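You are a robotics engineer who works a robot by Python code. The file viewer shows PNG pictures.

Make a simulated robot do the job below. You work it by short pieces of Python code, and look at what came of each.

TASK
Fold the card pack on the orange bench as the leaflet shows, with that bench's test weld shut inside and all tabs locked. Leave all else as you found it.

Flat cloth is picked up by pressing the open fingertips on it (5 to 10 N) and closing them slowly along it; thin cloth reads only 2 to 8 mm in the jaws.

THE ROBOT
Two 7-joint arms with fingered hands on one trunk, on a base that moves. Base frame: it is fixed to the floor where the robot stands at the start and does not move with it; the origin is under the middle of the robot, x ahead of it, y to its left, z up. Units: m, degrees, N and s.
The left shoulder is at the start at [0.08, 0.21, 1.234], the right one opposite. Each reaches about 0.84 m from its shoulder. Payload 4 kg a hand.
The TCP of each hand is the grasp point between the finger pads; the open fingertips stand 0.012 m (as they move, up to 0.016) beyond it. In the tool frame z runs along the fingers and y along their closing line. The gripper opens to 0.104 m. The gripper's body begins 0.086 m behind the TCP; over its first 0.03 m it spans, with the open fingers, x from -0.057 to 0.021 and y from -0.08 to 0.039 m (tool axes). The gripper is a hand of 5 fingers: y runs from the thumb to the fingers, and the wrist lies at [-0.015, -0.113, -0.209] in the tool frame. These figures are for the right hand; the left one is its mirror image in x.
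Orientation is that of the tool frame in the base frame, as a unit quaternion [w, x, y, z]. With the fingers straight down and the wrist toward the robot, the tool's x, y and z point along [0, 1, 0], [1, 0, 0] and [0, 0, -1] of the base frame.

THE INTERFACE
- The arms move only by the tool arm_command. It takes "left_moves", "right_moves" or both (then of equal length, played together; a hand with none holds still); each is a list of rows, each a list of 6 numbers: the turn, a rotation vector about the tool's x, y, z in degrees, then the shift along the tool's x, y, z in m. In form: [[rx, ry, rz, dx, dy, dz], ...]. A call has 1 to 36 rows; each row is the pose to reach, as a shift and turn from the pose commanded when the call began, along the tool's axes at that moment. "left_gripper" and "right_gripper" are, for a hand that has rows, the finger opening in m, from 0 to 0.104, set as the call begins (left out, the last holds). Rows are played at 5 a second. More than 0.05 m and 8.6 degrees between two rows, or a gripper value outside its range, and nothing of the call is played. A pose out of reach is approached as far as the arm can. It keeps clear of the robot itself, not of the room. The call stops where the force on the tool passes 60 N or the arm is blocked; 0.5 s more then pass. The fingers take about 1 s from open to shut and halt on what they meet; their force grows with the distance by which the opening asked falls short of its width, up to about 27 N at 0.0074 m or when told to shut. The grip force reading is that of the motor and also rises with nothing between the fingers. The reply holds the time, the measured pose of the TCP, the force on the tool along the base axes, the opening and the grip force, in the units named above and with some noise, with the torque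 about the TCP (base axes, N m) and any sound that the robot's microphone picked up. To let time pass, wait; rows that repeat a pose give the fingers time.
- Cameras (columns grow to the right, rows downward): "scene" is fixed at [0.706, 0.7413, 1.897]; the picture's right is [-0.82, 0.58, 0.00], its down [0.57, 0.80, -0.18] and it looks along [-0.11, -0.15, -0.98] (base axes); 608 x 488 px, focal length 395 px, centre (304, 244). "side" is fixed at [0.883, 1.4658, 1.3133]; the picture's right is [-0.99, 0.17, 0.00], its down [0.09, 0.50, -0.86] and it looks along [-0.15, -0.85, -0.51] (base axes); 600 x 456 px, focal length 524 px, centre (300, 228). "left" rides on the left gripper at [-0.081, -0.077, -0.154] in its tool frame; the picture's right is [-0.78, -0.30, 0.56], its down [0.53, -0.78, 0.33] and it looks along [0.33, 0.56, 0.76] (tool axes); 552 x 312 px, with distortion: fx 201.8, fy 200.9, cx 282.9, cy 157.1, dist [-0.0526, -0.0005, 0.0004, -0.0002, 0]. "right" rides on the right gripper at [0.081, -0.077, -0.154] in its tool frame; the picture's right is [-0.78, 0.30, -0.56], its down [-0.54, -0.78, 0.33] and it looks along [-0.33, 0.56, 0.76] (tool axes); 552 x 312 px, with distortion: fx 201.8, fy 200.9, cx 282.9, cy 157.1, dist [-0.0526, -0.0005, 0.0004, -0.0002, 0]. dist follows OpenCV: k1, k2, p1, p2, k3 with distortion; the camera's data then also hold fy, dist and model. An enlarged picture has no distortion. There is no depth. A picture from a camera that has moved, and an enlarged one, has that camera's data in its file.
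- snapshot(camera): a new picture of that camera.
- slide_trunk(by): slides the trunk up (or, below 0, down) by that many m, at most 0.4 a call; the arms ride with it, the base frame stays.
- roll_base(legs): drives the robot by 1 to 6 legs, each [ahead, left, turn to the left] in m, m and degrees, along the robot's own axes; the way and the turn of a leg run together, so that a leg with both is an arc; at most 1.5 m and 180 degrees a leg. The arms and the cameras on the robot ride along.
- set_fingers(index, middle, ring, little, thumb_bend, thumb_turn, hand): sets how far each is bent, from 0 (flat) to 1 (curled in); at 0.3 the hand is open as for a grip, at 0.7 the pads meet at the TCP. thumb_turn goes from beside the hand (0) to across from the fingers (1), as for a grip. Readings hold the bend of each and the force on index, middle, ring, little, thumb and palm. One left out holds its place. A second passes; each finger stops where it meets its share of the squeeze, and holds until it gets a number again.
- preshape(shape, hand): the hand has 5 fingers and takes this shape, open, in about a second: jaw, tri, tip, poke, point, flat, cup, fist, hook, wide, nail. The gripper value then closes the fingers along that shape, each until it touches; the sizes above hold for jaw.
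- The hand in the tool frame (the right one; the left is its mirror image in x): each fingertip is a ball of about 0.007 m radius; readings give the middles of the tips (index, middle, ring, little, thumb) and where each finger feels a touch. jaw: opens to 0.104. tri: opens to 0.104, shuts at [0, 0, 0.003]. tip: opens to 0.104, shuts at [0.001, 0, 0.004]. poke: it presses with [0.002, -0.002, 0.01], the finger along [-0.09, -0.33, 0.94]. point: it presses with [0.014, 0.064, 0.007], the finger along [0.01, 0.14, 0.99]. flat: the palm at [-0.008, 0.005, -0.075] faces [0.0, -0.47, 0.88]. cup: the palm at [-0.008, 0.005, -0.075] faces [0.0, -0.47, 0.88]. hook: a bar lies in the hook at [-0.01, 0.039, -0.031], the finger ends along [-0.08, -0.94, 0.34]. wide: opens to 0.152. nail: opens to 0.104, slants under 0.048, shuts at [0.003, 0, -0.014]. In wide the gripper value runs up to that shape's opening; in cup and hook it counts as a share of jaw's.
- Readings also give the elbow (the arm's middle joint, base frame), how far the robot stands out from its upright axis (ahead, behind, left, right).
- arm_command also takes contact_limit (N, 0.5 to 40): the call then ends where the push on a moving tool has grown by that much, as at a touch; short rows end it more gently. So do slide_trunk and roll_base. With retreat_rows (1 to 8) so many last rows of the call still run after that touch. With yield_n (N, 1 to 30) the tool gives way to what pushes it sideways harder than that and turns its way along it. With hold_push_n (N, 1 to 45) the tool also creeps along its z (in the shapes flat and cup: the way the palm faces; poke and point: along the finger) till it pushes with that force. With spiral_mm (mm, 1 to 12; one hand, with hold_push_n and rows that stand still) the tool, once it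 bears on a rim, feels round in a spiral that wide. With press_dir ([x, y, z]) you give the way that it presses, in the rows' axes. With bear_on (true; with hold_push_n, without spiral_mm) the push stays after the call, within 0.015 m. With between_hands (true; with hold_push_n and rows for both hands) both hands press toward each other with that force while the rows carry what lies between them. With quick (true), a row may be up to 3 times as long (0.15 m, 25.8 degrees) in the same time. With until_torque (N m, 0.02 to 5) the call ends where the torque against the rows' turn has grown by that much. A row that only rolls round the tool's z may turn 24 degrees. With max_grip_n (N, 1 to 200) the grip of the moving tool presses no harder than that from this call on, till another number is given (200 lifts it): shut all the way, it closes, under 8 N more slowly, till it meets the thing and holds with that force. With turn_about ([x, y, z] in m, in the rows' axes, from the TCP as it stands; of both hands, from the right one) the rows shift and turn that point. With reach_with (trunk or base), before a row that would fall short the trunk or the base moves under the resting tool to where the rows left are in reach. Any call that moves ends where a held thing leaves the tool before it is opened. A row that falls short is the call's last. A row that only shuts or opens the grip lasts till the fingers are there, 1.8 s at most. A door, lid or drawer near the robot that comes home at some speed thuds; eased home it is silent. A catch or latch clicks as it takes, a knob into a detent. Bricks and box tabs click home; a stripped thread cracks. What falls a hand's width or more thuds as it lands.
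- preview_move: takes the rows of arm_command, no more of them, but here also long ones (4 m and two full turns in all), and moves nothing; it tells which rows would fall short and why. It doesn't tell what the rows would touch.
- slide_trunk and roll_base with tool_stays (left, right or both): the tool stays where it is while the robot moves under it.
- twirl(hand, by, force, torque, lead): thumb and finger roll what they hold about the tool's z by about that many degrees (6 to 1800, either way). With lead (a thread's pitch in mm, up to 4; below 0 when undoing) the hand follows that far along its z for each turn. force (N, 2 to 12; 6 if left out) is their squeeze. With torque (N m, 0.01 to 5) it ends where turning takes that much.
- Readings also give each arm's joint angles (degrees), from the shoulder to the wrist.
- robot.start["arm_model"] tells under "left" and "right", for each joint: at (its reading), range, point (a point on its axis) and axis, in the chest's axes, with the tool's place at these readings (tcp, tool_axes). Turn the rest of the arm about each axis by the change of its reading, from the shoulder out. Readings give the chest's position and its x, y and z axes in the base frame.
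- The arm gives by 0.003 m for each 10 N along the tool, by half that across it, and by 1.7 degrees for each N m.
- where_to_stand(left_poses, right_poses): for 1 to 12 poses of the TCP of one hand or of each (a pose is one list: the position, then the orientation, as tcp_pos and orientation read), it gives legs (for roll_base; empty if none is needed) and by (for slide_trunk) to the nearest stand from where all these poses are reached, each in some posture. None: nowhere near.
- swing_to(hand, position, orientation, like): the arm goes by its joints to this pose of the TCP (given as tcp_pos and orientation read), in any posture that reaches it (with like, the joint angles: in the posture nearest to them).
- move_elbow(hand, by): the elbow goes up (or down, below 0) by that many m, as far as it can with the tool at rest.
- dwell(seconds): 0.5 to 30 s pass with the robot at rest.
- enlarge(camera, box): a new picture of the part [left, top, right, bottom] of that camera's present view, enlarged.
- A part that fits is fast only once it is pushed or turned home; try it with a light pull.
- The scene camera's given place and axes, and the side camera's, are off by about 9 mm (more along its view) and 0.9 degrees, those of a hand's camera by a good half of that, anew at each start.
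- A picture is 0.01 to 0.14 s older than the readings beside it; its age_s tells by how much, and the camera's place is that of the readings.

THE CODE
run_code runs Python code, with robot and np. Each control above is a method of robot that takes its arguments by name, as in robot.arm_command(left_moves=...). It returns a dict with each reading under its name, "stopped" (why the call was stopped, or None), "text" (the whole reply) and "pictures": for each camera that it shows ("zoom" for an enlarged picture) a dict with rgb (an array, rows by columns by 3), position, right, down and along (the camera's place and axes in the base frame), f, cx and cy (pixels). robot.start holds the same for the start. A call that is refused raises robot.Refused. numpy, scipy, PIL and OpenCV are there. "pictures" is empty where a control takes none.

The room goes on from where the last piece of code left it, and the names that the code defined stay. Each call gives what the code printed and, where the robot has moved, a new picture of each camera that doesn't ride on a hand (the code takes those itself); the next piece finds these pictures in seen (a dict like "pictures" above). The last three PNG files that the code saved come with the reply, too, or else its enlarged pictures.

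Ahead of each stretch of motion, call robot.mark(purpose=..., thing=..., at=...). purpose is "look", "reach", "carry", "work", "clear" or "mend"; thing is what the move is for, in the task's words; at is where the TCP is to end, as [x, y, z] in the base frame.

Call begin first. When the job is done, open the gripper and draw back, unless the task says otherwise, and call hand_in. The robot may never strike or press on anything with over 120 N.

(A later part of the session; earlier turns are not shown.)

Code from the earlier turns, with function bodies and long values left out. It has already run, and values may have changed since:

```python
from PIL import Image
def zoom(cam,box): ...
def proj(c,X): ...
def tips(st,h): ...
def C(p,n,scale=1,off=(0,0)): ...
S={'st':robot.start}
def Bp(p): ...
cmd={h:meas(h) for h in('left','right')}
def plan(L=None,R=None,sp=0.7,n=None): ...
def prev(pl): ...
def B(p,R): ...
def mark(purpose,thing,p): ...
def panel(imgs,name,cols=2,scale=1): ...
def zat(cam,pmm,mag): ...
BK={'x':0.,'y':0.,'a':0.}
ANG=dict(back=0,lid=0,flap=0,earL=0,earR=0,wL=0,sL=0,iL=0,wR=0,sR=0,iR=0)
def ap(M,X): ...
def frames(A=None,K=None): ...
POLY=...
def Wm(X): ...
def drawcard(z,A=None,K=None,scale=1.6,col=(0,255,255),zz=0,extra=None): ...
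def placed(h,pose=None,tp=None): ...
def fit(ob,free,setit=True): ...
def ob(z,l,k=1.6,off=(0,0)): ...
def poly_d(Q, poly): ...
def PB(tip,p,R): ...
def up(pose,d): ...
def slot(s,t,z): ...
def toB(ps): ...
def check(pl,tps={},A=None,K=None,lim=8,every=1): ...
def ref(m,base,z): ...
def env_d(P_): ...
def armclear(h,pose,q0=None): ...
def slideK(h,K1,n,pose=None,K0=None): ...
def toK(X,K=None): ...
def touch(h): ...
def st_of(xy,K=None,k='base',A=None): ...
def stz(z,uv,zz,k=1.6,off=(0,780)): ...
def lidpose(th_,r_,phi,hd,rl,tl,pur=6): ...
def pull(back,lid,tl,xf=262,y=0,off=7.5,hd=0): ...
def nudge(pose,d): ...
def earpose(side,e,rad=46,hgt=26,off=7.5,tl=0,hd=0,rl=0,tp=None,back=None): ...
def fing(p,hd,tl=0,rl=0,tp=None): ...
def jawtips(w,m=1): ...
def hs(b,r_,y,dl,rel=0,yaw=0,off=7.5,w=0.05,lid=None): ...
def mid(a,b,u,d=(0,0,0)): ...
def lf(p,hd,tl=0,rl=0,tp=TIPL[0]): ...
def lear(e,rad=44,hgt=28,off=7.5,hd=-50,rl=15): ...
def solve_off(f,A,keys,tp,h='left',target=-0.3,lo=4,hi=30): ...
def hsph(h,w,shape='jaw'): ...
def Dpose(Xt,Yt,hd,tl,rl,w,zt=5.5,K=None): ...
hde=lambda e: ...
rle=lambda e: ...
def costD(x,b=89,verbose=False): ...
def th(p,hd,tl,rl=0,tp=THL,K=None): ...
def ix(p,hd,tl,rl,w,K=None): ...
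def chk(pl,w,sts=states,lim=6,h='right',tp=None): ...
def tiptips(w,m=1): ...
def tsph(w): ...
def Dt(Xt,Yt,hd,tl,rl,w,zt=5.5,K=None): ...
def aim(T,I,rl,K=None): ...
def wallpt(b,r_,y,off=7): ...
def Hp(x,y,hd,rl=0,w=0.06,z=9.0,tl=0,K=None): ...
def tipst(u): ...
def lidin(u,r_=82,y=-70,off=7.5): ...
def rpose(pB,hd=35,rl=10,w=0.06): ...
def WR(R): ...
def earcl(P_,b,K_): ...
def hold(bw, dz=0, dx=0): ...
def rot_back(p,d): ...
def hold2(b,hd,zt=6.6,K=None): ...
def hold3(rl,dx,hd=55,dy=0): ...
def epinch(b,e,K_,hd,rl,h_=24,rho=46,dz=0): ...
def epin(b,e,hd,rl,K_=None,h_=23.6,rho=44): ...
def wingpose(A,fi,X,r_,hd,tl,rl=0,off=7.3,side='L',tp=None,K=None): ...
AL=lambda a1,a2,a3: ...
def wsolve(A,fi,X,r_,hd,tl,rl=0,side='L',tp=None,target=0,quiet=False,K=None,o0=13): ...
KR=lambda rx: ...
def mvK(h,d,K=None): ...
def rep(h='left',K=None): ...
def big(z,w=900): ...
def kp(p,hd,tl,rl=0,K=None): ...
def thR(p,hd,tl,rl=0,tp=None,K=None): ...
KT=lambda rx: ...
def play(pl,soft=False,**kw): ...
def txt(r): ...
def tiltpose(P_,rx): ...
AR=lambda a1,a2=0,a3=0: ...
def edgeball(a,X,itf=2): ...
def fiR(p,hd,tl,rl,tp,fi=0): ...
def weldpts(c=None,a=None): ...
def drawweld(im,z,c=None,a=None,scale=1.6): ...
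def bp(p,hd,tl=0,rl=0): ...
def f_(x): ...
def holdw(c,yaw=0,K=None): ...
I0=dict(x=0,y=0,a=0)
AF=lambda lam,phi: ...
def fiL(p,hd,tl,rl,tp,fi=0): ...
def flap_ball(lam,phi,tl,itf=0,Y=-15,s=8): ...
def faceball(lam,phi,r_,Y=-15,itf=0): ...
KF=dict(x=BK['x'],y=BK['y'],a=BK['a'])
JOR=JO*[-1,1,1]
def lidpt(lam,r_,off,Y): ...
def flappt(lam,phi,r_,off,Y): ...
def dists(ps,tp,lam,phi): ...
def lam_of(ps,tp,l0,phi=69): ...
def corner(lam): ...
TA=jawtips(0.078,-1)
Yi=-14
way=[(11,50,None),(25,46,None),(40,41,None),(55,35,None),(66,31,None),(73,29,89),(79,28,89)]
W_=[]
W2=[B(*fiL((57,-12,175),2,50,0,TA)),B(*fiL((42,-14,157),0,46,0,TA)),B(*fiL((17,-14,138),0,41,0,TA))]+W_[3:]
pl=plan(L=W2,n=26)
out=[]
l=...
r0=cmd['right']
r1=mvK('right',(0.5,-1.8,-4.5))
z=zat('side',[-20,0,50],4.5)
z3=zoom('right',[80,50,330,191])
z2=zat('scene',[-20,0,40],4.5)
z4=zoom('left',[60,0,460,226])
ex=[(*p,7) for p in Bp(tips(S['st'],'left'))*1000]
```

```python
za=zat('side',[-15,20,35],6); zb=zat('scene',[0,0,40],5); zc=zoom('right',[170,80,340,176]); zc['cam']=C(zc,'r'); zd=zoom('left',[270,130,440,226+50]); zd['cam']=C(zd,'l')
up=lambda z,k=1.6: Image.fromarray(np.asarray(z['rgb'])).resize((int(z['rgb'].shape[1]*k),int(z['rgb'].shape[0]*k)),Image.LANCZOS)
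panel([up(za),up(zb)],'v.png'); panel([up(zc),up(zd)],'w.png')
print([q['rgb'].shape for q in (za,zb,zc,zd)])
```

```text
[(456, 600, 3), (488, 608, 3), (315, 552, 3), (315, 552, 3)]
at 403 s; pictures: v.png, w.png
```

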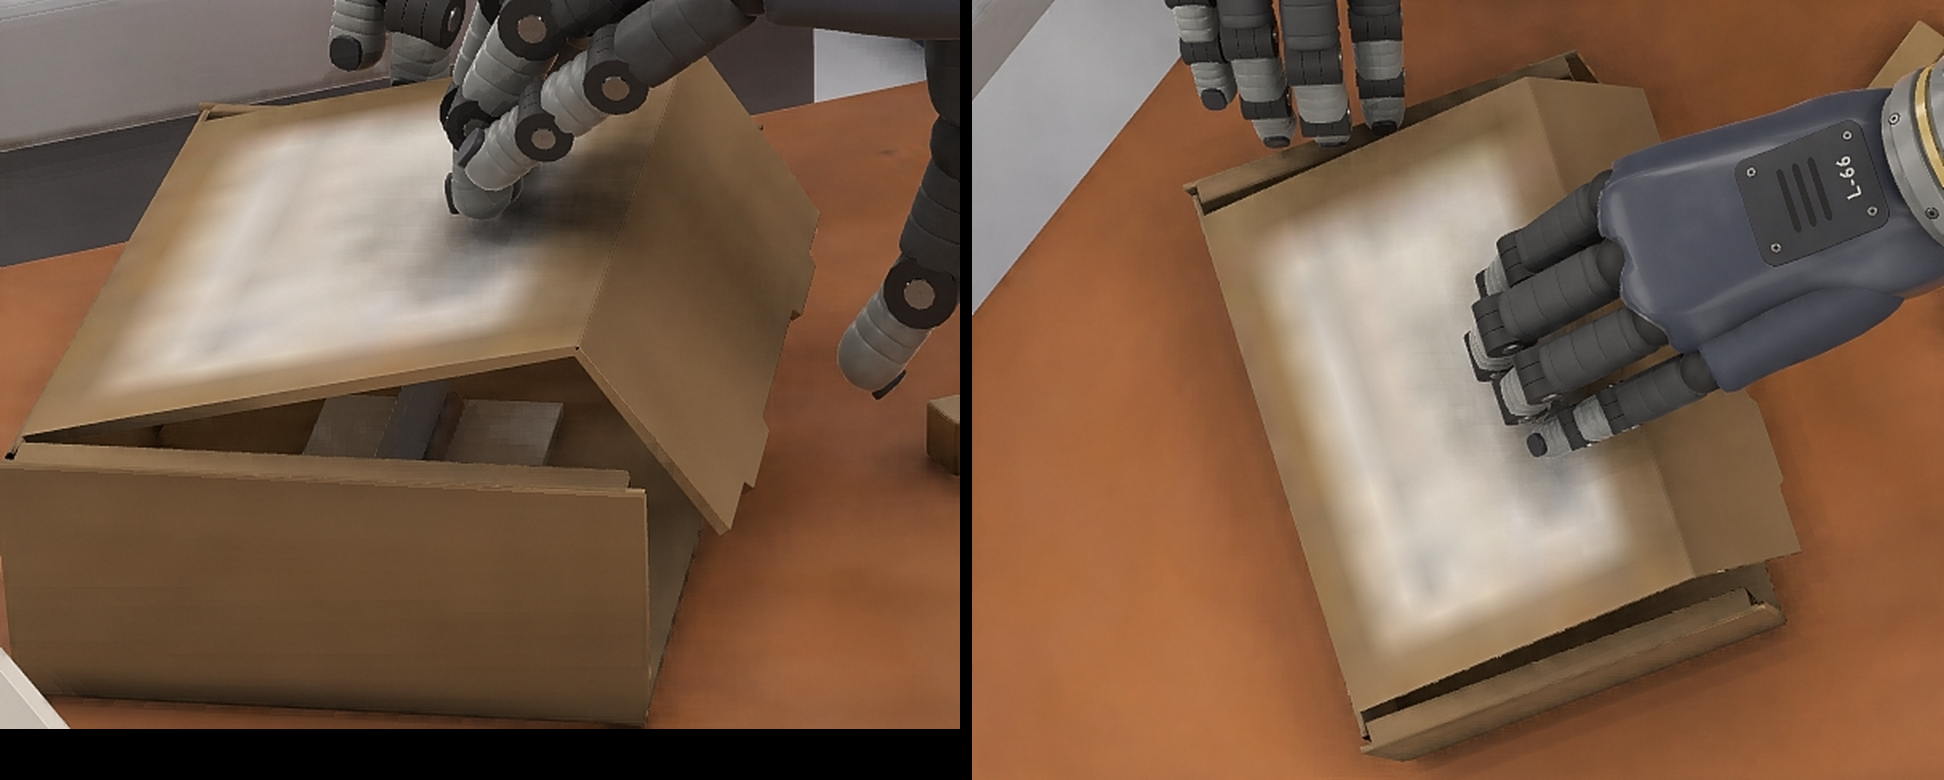

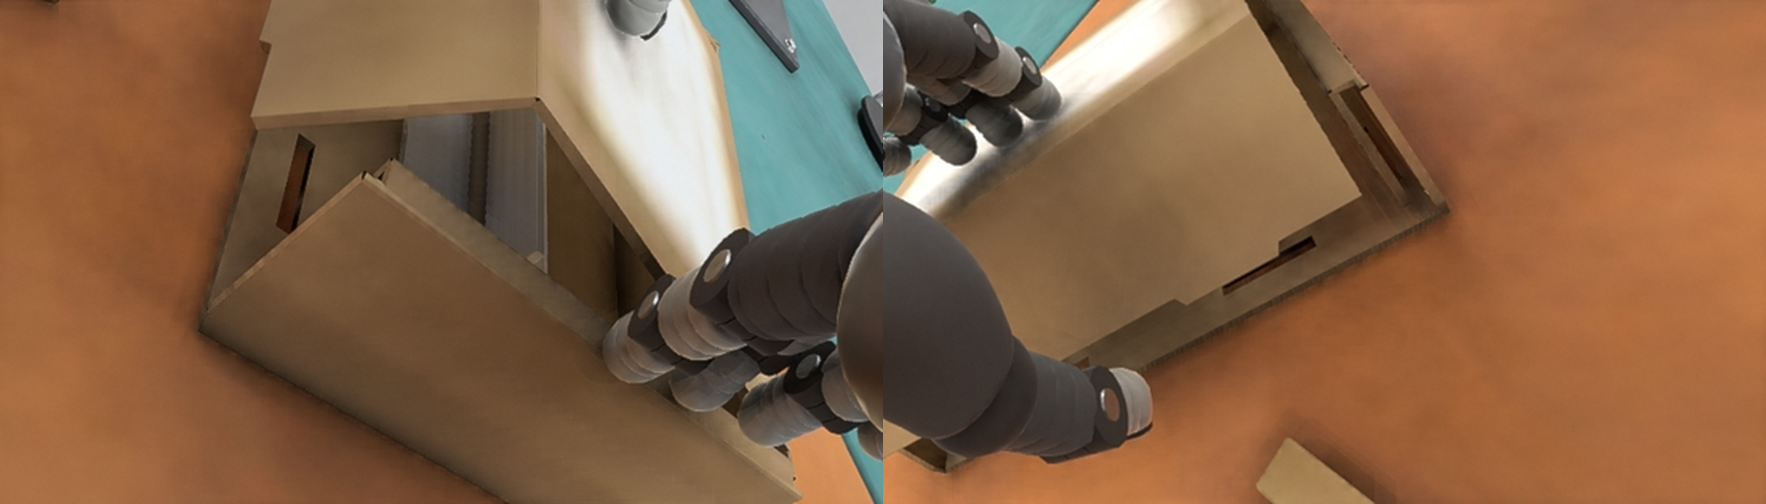

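```python
o1=ob(za,[((578,347),'lid',(240.4,87.2,-2.7)),((731,528),'flap',(291,84.2,-2.7)),((819,213),'flap',(291,-84.2,-2.7)),((645,493),'wL',(-66.5,152,-2.7)),((648,724),'base',(-66.5,100,-2.7))])
o2=ob(zb,[((1527,77),'lid',(240.4,-87.2,-2.7)),((1691,577),'lid',(240.4,87.2,-2.7)),((1643,89),'flap',(291,-84.2,-2.7)),((1801,550),'flap',(291,84.2,-2.7)),((1785,622),'base',(-66.5,100,-2.7)),((1184,186),'wR',(66.5,-152,-2.7)),((1574,52),'wR',(-66.5,-152,-2.7))],off=(972,0))
o3=ob(zc,[((538,97),'lid',(240.4,-87.2,-2.7)),((251,117),'flap',(291,-84.2,-2.7)),((200,328),'base',(-66.5,-100,-2.7)),((364,178),'wR',(-66.5,-152,-2.7))])
ANG.update(lid=77,flap=68)
fit(o1+o2,['x','y','a','lid','flap'],setit=False)
fit(o1+o2+o3,['x','y','a','lid','flap'])
print(BK,KF)
KF=dict(x=BK['x'],y=BK['y'],a=BK['a'])
rep('left')
panel([drawcard(q,zz=-2.7,extra=ex) for q in (za,zb,zc,zd)],'v.png')
```

```text
{'x': np.float64(-2.8), 'y': np.float64(7.7), 'a': np.float64(-28.7), 'lid': np.float64(77.2), 'flap': np.float64(66.0)} res [-1.5 -0.8  0.6  1.9 -0.2 -0.1 -2.3  1.6  0.5  2.5 -3.  -0.7  1.6 -0.4 -0.8 -1.2  1.5  0.1  3.1  1.5  2.2 -2.1 -2.1 -2.9]
{'x': np.float64(-3.9), 'y': np.float64(8.3), 'a': np.float64(-29.3), 'lid': np.float64(77.1), 'flap': np.float64(66.4)} res [-1.  -0.4  0.2  3.4  4.5  1.3 -2.3  2.6  0.5  3.6  1.4 -1.2  2.4  0.5  3.2 -0.7  2.1  1.8  3.7  2.7  6.2 -5.   2.7 -3.1  5.4  0.8  2.5  1.9 -2.2  2.9  5.2
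  3.1]
{'x': np.float64(-3.939384926313833), 'y': np.float64(8.337162046027387), 'a': np.float64(-29.3191544252969), 'px': 0, 'ry': 0, 'py': 100.35, 'rx': 0} {'x': np.float64(-3.14988720222673), 'y': np.float64(5.348932153601599), 'a': np.float64(-29.71521894387678)}
t 403.2 stop None sound None | F(blank) [ 0.  -0.4  1.4] ff [1.1, 0.9, 0.0, 0.0, 0.1, 0.1] bend [0.4, 0.4, 0.4, 0.4, 0.4, 0.99] w 0.0793
  tcp [-60.2  -8.5  58.6] cmd [-60.5 -10.1  57.9] tips [[-17.5, -15.0, 75.4], [-18.0, 1.1, 76.5], [-18.9, 17.5, 80.3], [-23.2, 34.6, 93.8], [-100.2, -7.6, 33.7]]
  q [-42.6, -14.4, 5.2, 109.4, -12.5, -30.8, 15.0]
at 403 s; pictures: v.png
```

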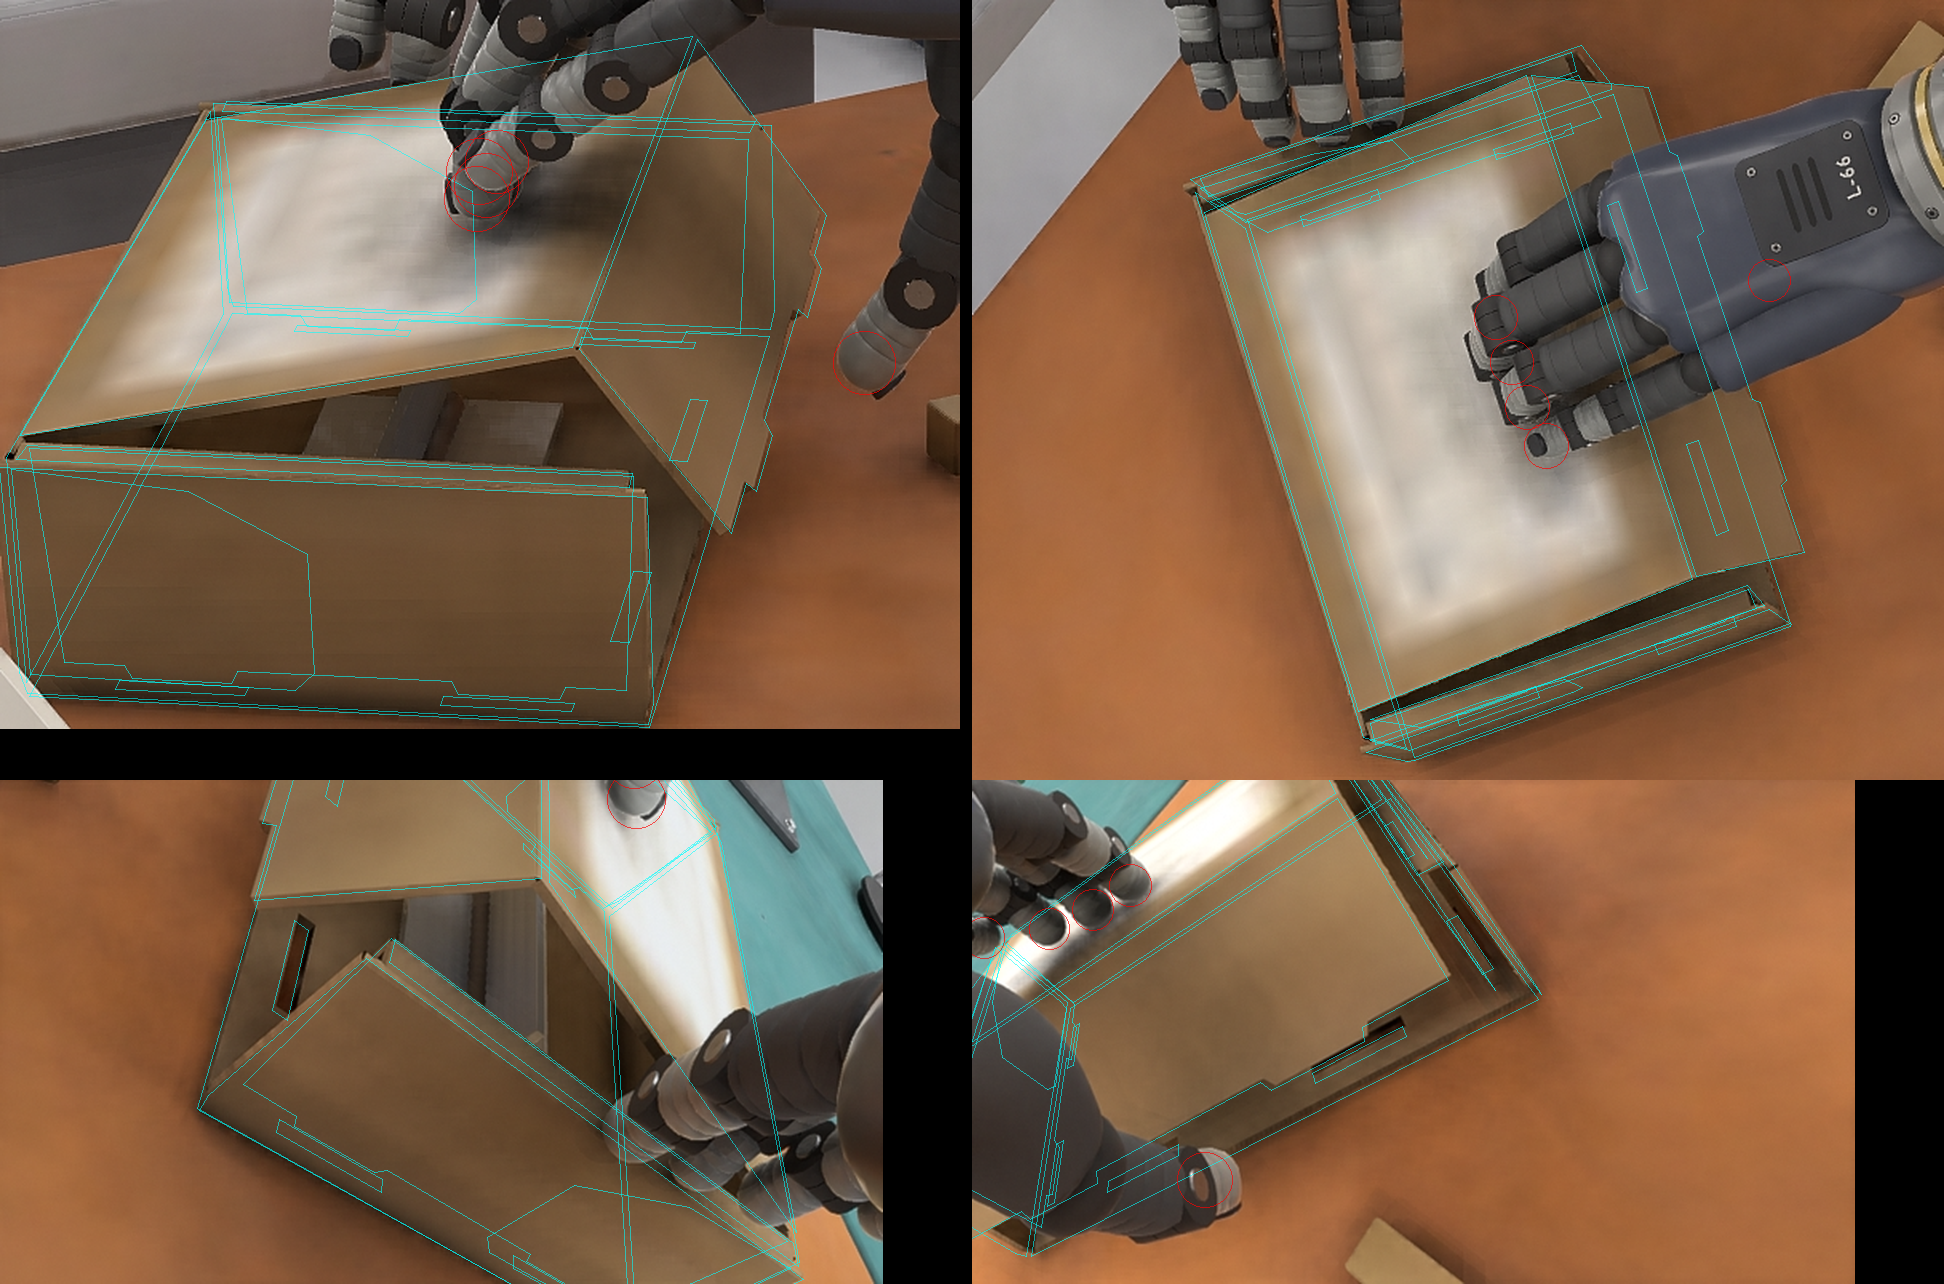

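```python
print(lidpt(77.1,87,7,-15).round(1), S['st']['left_fingertips'])
TB=jawtips(0.046,-1)
def tab(lam,phi): return ap(frames(AF(lam,phi),I0)['flap'],(294.2,45,-1.35))
def phi_of(ps,tp,lam,dz=0,rr=7.0):
    t=toK(ps[0]+tp[4]*1000@ps[1].T,KF)+[0,0,dz]
    for phi in np.arange(60,110,0.25):
        q=ap(np.linalg.inv(frames(AF(lam,phi),I0)['flap']),t)
        if -2.7-q[2]>=rr: return phi,round(q[0]-239.5,1),t.round(1)
W3=[]
for lam,tl in((78,33),(82,39),(86,44)):
    p=lidpt(lam,89,7,-14)+[0,0,-3.5]; ps=fiL(p,0,tl,0,TB); W3.append(B(*ps))
    ph=phi_of(ps,TB,lam,dz=2); ph2=phi_of(ps,TB,lam,dz=2,rr=5)
    print(lam,tl,p.round(1),ph,tab(lam,ph[0]).round(1),tab(lam,ph2[0]).round(1))
pl=plan(L=W3,n=12); check(pl,{'left':TB},A=AF(89,95),K=KF,lim=14); prev(pl)
for p in pl['left']:
    ps=toB(p); print(toK(ps[0]+TB[[0,4]]*1000@ps[1].T,KF).round(0).tolist())
```

```text
[-17.3 -15.   78.3] [[-0.006, 0.0457, 0.0053], [0.0101, 0.0455, 0.004], [0.0265, 0.0463, 0.0001], [0.0435, 0.0487, -0.0139], [0.0003, -0.047, 0.0031]]
78 33 [-19.6 -14.   73.9] (np.float64(83.25), np.float64(36.4), array([-71. ,  -8.6,  43.4])) [-68.7  45.   23.4] [-71.4  45.   24.4]
82 39 [-21.2 -14.   67.9] (np.float64(85.75), np.float64(37.4), array([-68.9,  -8.6,  32.2])) [-64.1  45.   13.5] [-67.1  45.   14.2]
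86 44 [-22.4 -14.   61.8] (np.float64(86.75), np.float64(38.0), array([-66.6,  -8.6,  22. ])) [-60.2  45.    4.4] [-63.   45.    4.8]
rows 12 [('l lid:f1tip', (1.1, 11)), ('l lid:f0tip', (1.1, 11)), ('l lid:f2tip', (4.3, 11)), ('l flap:thtip', (6.5, 11)), ('l lid:thtip', (12.3, 3)), ('l base:thtip', (12.7, 11))]
every row is in reach
left fingertips at the last pose, as now bent (base frame): [[0.803, 0.425, 0.877], [0.807, 0.441, 0.877], [0.809, 0.458, 0.881], [0.805, 0.476, 0.892], [0.739, 0.449, 0.814]]
[[-30.0, -16.0, 69.0], [-84.0, -10.0, 41.0]]
[[-26.0, -15.0, 71.0], [-79.0, -9.0, 42.0]]
[[-22.0, -14.0, 73.0], [-74.0, -9.0, 42.0]]
[[-20.0, -14.0, 74.0], [-71.0, -9.0, 41.0]]
[[-20.0, -14.0, 74.0], [-71.0, -9.0, 40.0]]
[[-20.0, -14.0, 72.0], [-70.0, -9.0, 37.0]]
[[-21.0, -14.0, 70.0], [-69.0, -9.0, 33.0]]
[[-21.0, -14.0, 68.0], [-69.0, -9.0, 30.0]]
[[-22.0, -14.0, 66.0], [-68.0, -9.0, 27.0]]
[[-22.0, -14.0, 64.0], [-67.0, -9.0, 23.0]]
[[-22.0, -14.0, 62.0], [-67.0, -9.0, 21.0]]
[[-22.0, -14.0, 62.0], [-67.0, -9.0, 20.0]]
at 403 s; pictures: scene, side
```

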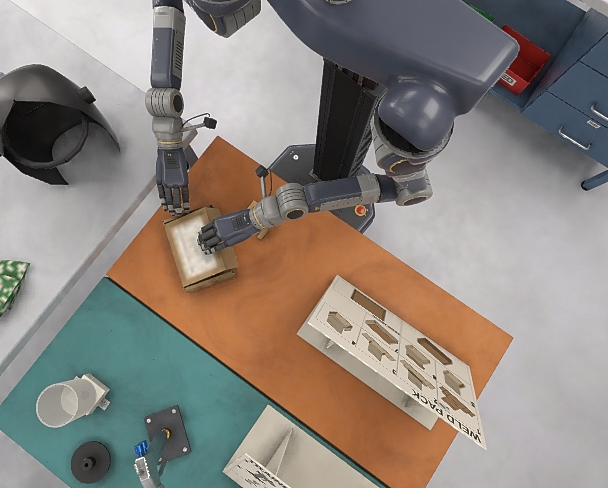

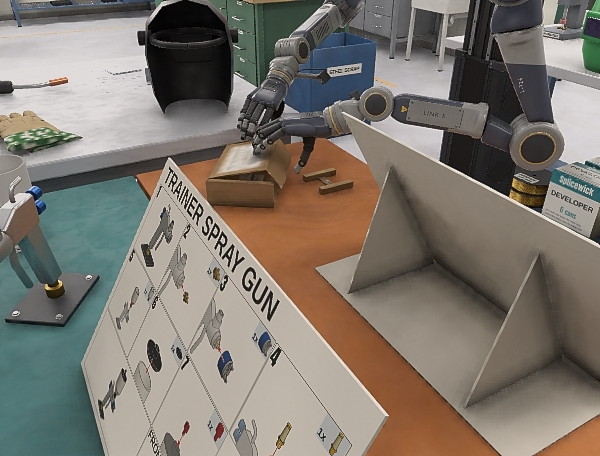

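```python
W3=[B(*fiL((-26,-14.5,66.5),0,27,0,TB)),B(*fiL((-23,-14,64.5),0,36,0,TB)),B(*fiL((-22.4,-14,61.8),0,44,0,TB))]
pl=plan(L=W3,n=12)
for p in pl['left']:
    ps=toB(p); print(toK(ps[0]+TB[[0,4]]*1000@ps[1].T,KF).round(0).tolist(),end=' ')
mark('work','card pack flap (swing it in over the slots)',pl['left'][-1][0])
r=play(pl,soft=True,left_gripper=0.046); rep('left'); rep('right')
def looks(A=None,draw=True):
    global za,zb,zc,zd
    za=zat('side',[-30,20,30],6); zb=zat('scene',[0,0,40],5); zc=zoom('right',[170,60,340,156]); zc['cam']=C(zc,'r')
    zd=zoom('left',[0,0,552,312]); c=C(zd,'l'); u,v=proj(c,Wm(ap(frames(None,KF)['base'],(-55,-30,5))))
    x0=np.clip(u-85,0,552-170); y0=np.clip(v-48,0,312-96); zd=zoom('left',[x0,y0,x0+170,y0+96]); zd['cam']=C(zd,'l')
    ex=[(*p,7) for p in Bp(tips(S['st'],'left'))*1000]
    panel([up(q) for q in (za,zb,zc,zd)],'w.png')
    if draw: panel([drawcard(q,A=A,zz=-2.7,extra=ex) for q in (za,zb,zc,zd)],'v.png')
looks(AF(86,86))
```

```text
[[-28.0, -15.0, 67.0], [-82.0, -9.0, 40.0]] [[-25.0, -14.0, 66.0], [-79.0, -9.0, 38.0]] [[-24.0, -14.0, 66.0], [-77.0, -9.0, 36.0]] [[-24.0, -14.0, 65.0], [-76.0, -9.0, 34.0]] [[-23.0, -14.0, 65.0], [-75.0, -9.0, 32.0]] [[-23.0, -14.0, 65.0], [-73.0, -9.0, 30.0]] [[-23.0, -14.0, 64.0], [-72.0, -9.0, 28.0]] [[-23.0, -14.0, 64.0], [-71.0, -9.0, 26.0]] [[-22.0, -14.0, 63.0], [-69.0, -9.0, 24.0]] [[-22.0, -14.0, 62.0], [-68.0, -9.0, 22.0]] [[-22.0, -14.0, 62.0], [-67.0, -9.0, 21.0]] [[-22.0, -14.0, 62.0], [-67.0, -9.0, 20.0]] t 406.1 stop None sound None | F(blank) [-0.9  0.5  1.8] ff [1.2, 1.5, 0.0, 0.0, 2.2, 0.1] bend [0.5, 0.5, 0.5, 0.54, 0.56, 1.0] w 0.0453
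  tcp [-48.9  -8.4  44.4] cmd [-46.8  -8.3  43.8] tips [[-21.8, -14.4, 64.5], [-22.4, 2.4, 64.4], [-23.9, 19.3, 67.6], [-35.6, 35.0, 73.6], [-65.2, -9.3, 26.3]]
  q [-11.0, -18.9, -17.1, 97.4, -37.4, 2.0, 31.8]
t 406.1 stop None sound None | F(blank) [0.6 1.2 9.4] ff [10.1, 0.1, 0.0, 0.0, 0.0, 0.0] bend [0.34, 0.3, 0.3, 0.31, 0.3, 0.97] w 0.1006
  tcp [  -3.7 -153.6   45.3] cmd [  -3.2 -157.8   40.1] tips [[1.4, -99.3, 55.8], [18.1, -98.8, 60.7], [33.0, -104.2, 65.5], [43.0, -114.5, 87.6], [-13.7, -209.4, 26.6]]
  q [96.8, 58.6, -128.8, 113.6, 56.1, -19.8, -26.8]
at 406 s; pictures: scene, side, w.png, v.png
```

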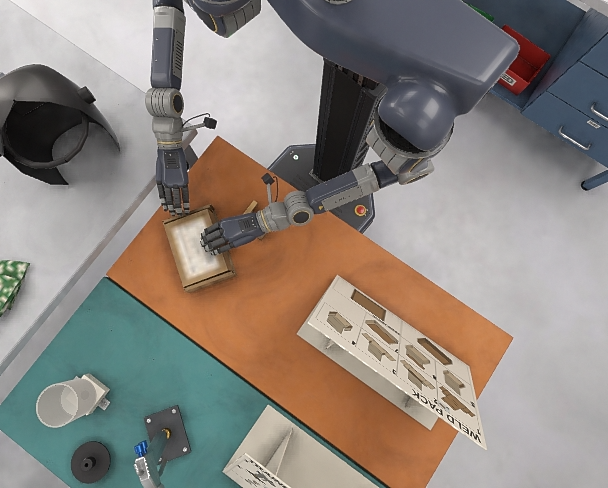

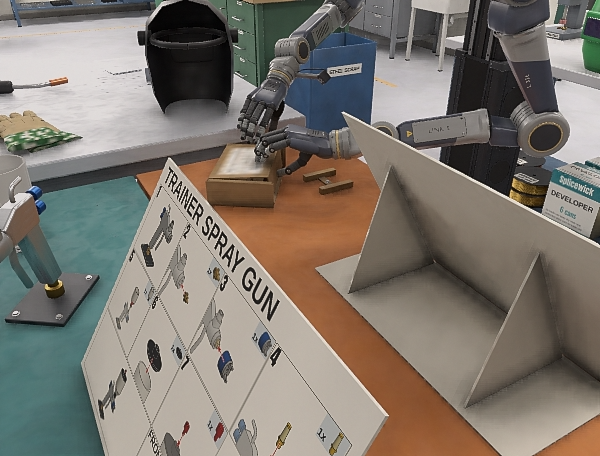

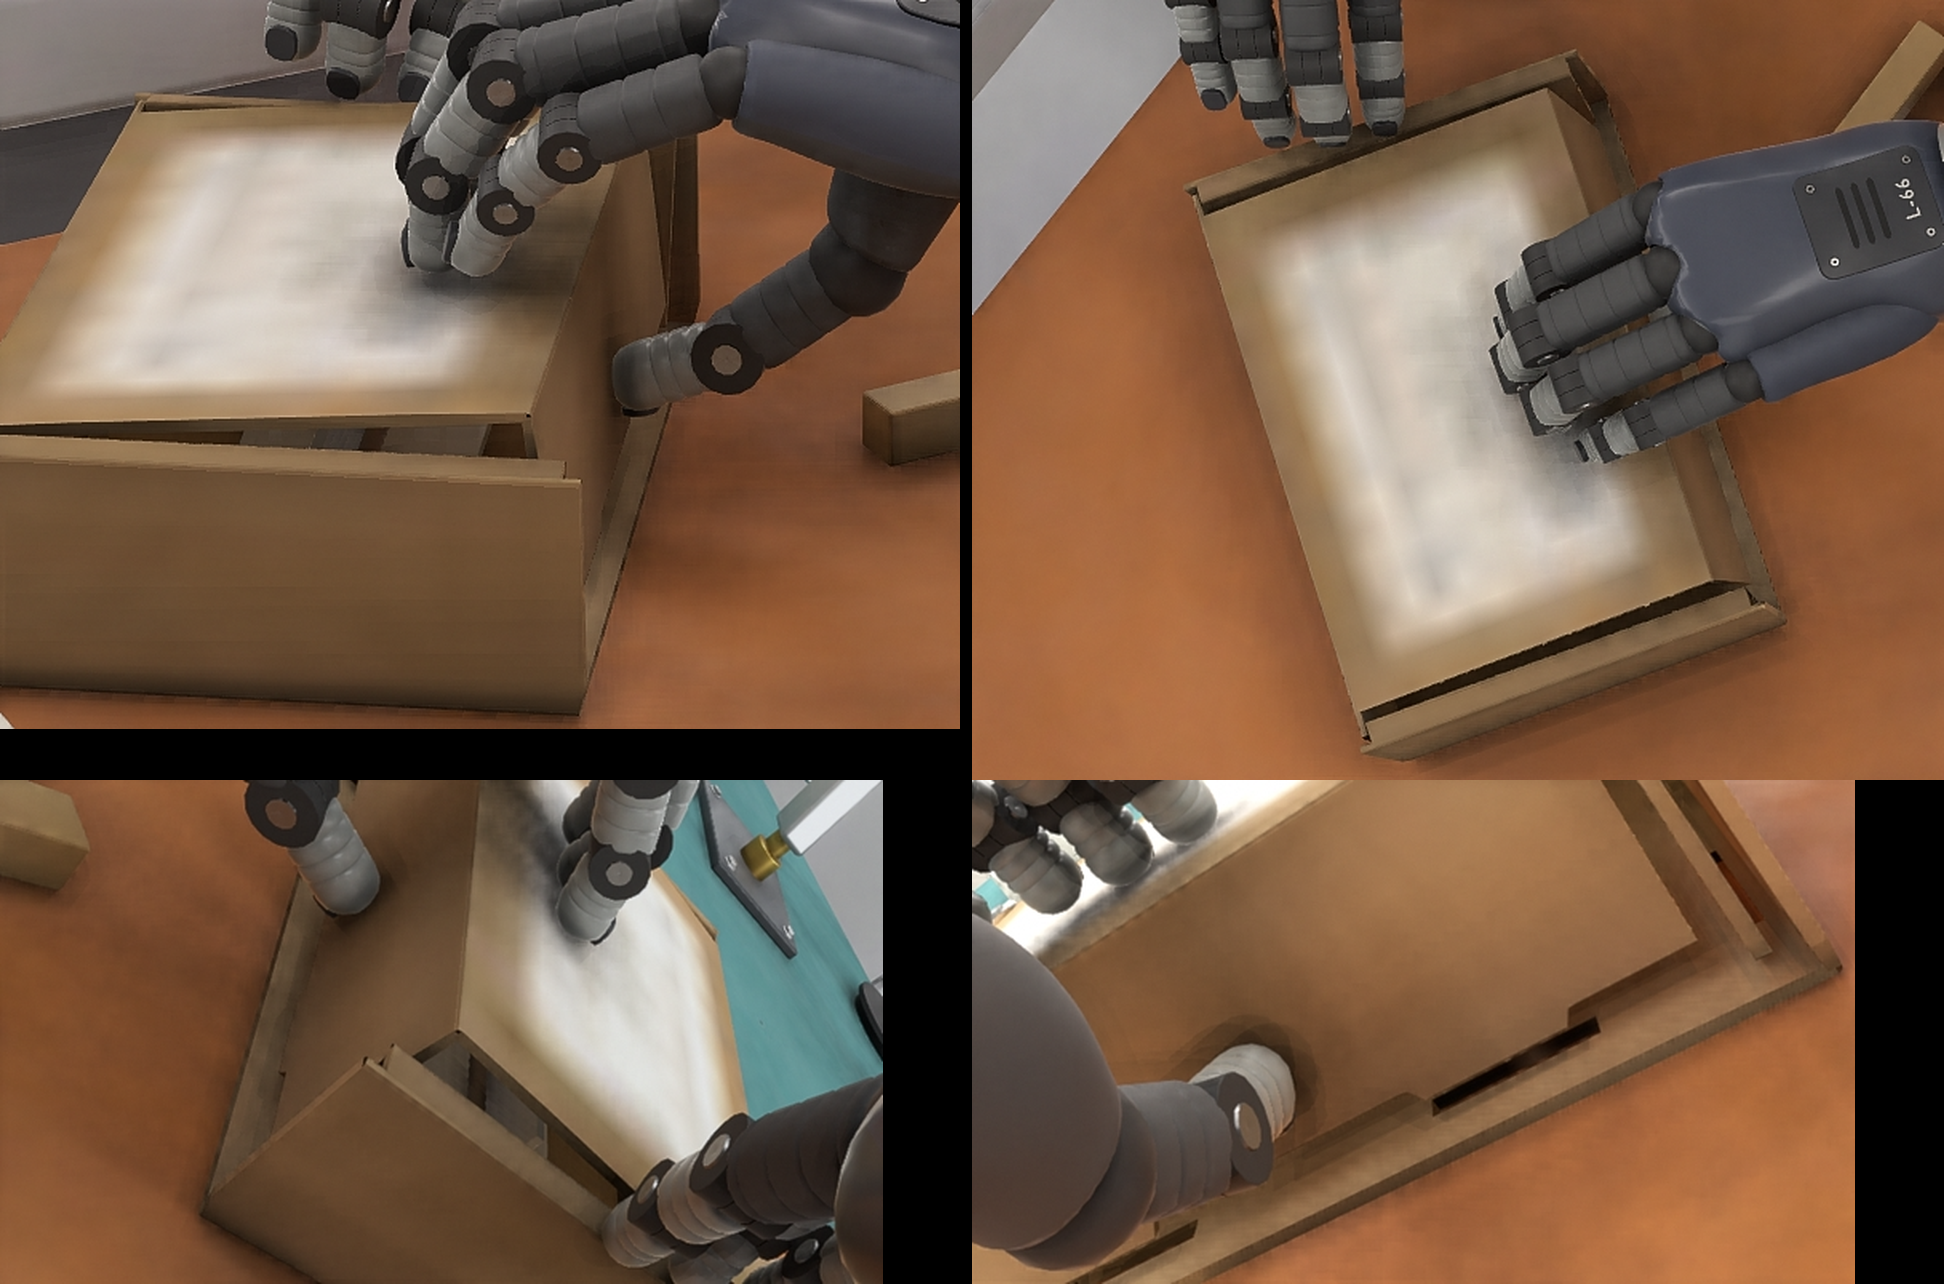

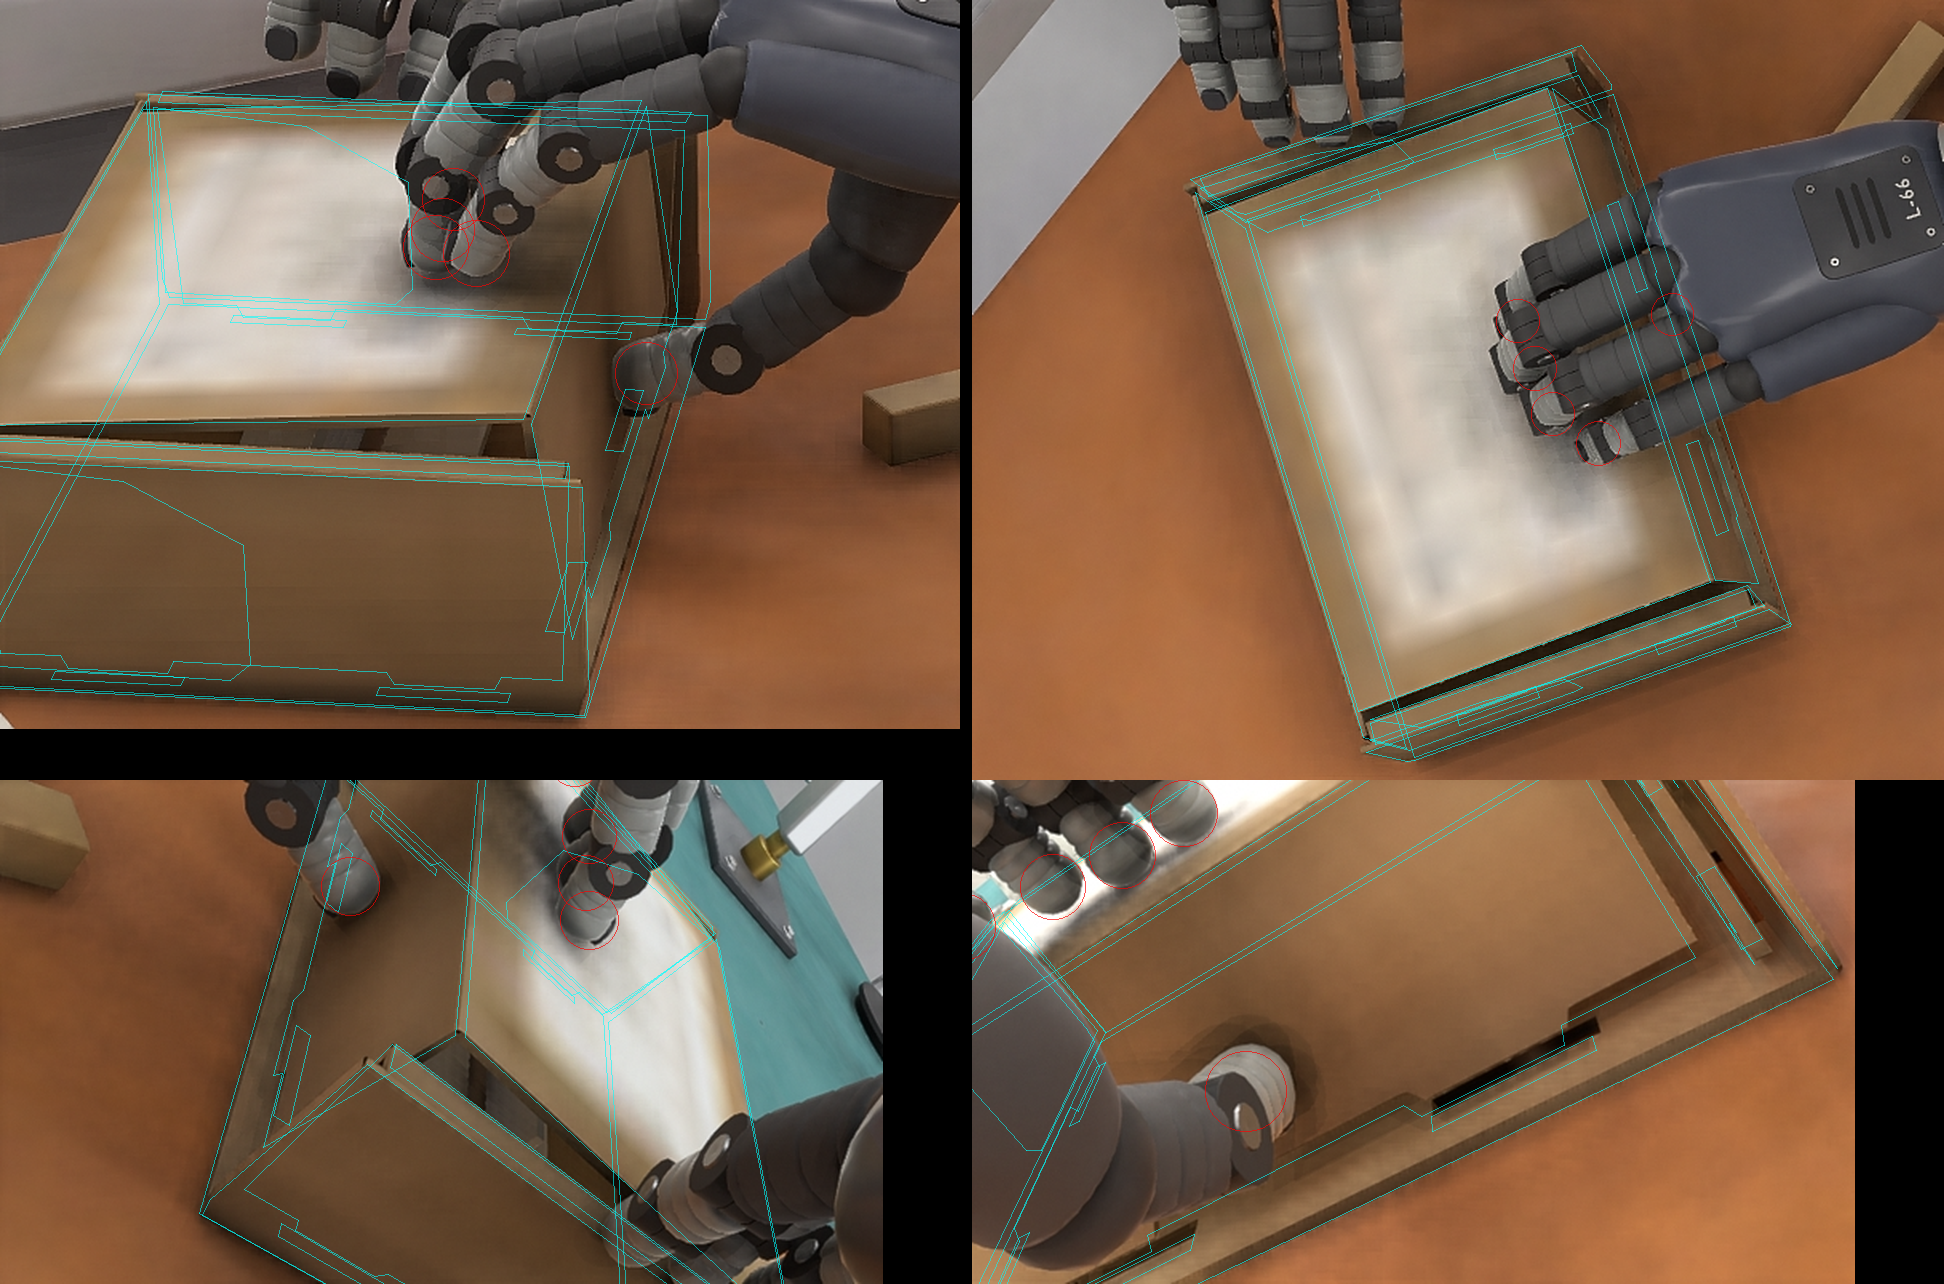

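```python
o1=ob(za,[((529,413),'lid',(240.85,87.2,-2.7)),((581,481),'wL',(-66.5,152,-2.7)),((580,714),'base',(-66.5,100,-2.7))])
o2=ob(zb,[((1549,89),'lid',(240.85,-87.2,-2.7)),((1712,580),'lid',(240.85,87.2,-2.7)),((1785,622),'base',(-66.5,100,-2.7))],off=(972,0))
o3=ob(zc,[((458,1029),'lid',(240.85,-87.2,-2.7)),((201,1213),'base',(-66.5,-100,-2.7)),((365,1061),'wR',(-66.5,-152,-2.7)),((286,1074),'flap',(291,-29.5,-2.7)),((279,1073),'flap',(294.2,-31,-2.7))],off=(0,780))
o4=ob(zd,[((1435,1114),'base',(-56.5,-28.4,0)),((1600,1029),'base',(-56.5,-61.6,0)),((1407,1093),'flap',(291,-29.5,-2.7)),((1568,1007),'flap',(291,-60.5,-2.7)),((1694,940),'flap',(291,-84.2,-2.7)),((1840,968),'base',(-66.5,-100,-2.7)),((1196,1233),'base',(-56.5,28.4,0))],off=(972,780))
ANG.update(lid=86,flap=88); sv=dict(BK)
fit(o1+o2+o3+o4,['x','y','a','lid','flap']); print(tab(ANG['lid'],ANG['flap']))
fit(o3+o4,['x','y','a','lid','flap']); print(tab(ANG['lid'],ANG['flap']))
fit(o4,['x','y','a','flap']); print(tab(ANG['lid'],ANG['flap']))
BK.update(sv)
for q in (zc,zd): print(toK(Bp(q['cam']['pos'])*1000,KF))
ze=zoom('right',[185,105,235,133]); ze['cam']=C(ze,'r'); panel([up(ze,2)],'v.png')
```

```text
{'x': np.float64(-4.5), 'y': np.float64(6.5), 'a': np.float64(-29.6), 'lid': np.float64(87.9), 'flap': np.float64(94.1)} res [  0.2  12.9  -4.6   1.9   0.8   1.5   2.9  -2.    1.   -0.9   1.3   0.6  -8.5  13.   -2.7   6.    4.4   8.1  22.4 -28.8  21.6 -21.1  -2.6   1.3  -2.3   3.3
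  11.4  -3.    5.4   2.8   6.8   4.1   6.5   2.6  -4.2   1.6]
[-51.5645  45.       0.1481]
{'x': np.float64(-3.8), 'y': np.float64(6.3), 'a': np.float64(-30.0), 'lid': np.float64(88.5), 'flap': np.float64(94.3)} res [-11.4  14.6  -2.3   4.7   4.6   6.7  23.1 -25.8  22.4 -18.   -4.1   1.   -4.2   3.6  12.5  -1.7   5.9   5.    6.8   7.    4.1   3.7  -4.9   0.2]
[-50.7384  45.      -1.1504]
{'x': np.float64(-2.9), 'y': np.float64(7.5), 'a': np.float64(-28.8), 'flap': np.float64(95.5)} res [-5.2 -0.3 -6.2  1.  11.  -5.2  3.   0.5  2.2  2.  -0.2 -1.  -5.9  1.5]
[-49.6232  45.      -1.0715]
[-127.4717 -240.1525  150.6051]
[-211.782   -95.6127  103.8874]
at 406 s; pictures: v.png
```

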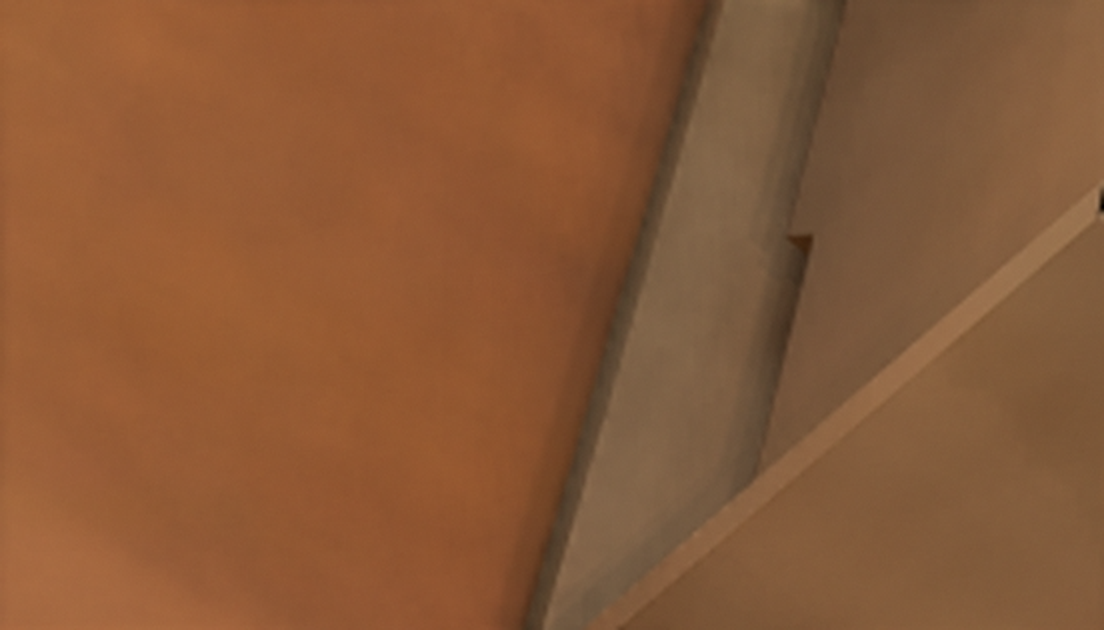

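```python
o3=ob(zc,[((458,1029),'lid',(240.85,-87.2,-2.7)),((201,1213),'base',(-66.5,-100,-2.7)),((365,1061),'wR',(-66.5,-152,-2.7)),((286,1074),'flap',(291,-60.5,-2.7)),((279,1073),'flap',(294.2,-59,-2.7))],off=(0,780))
ANG.update(lid=86,flap=88)
fit(o1+o2+o3+o4,['x','y','a','lid','flap']); print(tab(ANG['lid'],ANG['flap']))
fit(o3+o4,['x','y','a','lid','flap']); print(tab(ANG['lid'],ANG['flap']))
fit(o3,['x','y','lid','flap']); print(tab(ANG['lid'],ANG['flap']))
fit(o4,['x','y','a','flap']); print(tab(ANG['lid'],ANG['flap']))
BK.update(sv); print(tab(86,86))
```

```text
{'x': np.float64(-4.6), 'y': np.float64(6.8), 'a': np.float64(-29.6), 'lid': np.float64(85.2), 'flap': np.float64(87.7)} res [-0.9 -2.3 -4.1  2.2  1.2  1.8  0.6 -4.5 -1.1 -1.7  1.7  0.9  4.7  1.7 -3.6  5.   3.4  6.8  1.4  1.1  0.3  3.3 -3.2  2.3 -2.8  4.3 -1.2  0.  -3.1  3.7  2.1
  2.9  6.3  3.8 -4.8  2.5]
[-59.8899  45.       5.999 ]
{'x': np.float64(-4.0), 'y': np.float64(5.3), 'a': np.float64(-30.6), 'lid': np.float64(85.1), 'flap': np.float64(87.3)} res [ 4.8  1.2 -4.5  4.2  2.4  5.8  1.5  0.4  0.3  2.6 -3.   0.4 -2.7  3.6 -1.7 -1.4 -3.6  3.3  2.1  3.2  6.5  4.8 -3.6 -1.7]
[-60.3754  45.       6.2564]
{'x': np.float64(-3.0), 'y': np.float64(7.3), 'lid': np.float64(86.0), 'flap': np.float64(86.9)} res [ 0.7 -0.6 -3.1 -1.1  3.2  0.4  0.1 -0.6 -0.9  1.6]
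[-60.0784  45.       4.5085]
{'x': np.float64(-3.3), 'y': np.float64(6.6), 'a': np.float64(-29.0), 'flap': np.float64(88.6)} res [-3.  -1.3 -3.7  0.2  2.6 -2.4 -1.   1.3  2.4  0.7  3.1 -1.6 -4.   0.1]
[-58.4367  45.       4.345 ]
[-60.8889  45.       4.5194]
at 406 s; pictures: none, as the robot has not moved
```

```python
W4=[B(*fiL((-21.3,-14,57.8),0,46.3,0,TB)),B(*fiL((-19.7,-14,56.2),0,49,0,TB))]
pl=plan(L=W4,n=10)
mark('work','card pack flap tabs (into the front slots)',pl['left'][-1][0])
r=play(pl,soft=True); rep('left'); rep('right'); looks(AF(88.5,90.5))
```

```text
t 408.6 stop None sound None | F(blank) [-3.9  0.2  3.4] ff [0.2, 1.6, 0.0, 0.0, 2.4, 0.0] bend [0.51, 0.51, 0.5, 0.55, 0.55, 1.0] w 0.0451
  tcp [-45.4  -9.6  38. ] cmd [-42.4  -8.3  36.2] tips [[-21.5, -15.8, 59.4], [-21.9, 1.6, 59.2], [-22.5, 18.3, 63.3], [-35.7, 33.8, 67.3], [-61.6, -9.5, 15.7]]
  q [2.8, -20.2, -25.2, 92.2, -35.3, 13.2, 25.7]
t 408.6 stop None sound None | F(blank) [-0.1  0.8  9.5] ff [11.4, 0.0, 0.0, 0.0, 0.0, 0.0] bend [0.33, 0.3, 0.3, 0.31, 0.3, 0.97] w 0.1013
  tcp [  -4.1 -154.    45.2] cmd [  -3.2 -157.8   40.1] tips [[1.0, -99.7, 55.6], [17.7, -99.2, 60.5], [32.6, -104.6, 65.3], [42.6, -114.9, 87.5], [-14.1, -209.9, 26.7]]
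  q [96.8, 58.6, -128.8, 113.5, 56.0, -19.9, -26.7]
at 409 s; pictures: scene, side, w.png, v.png
```

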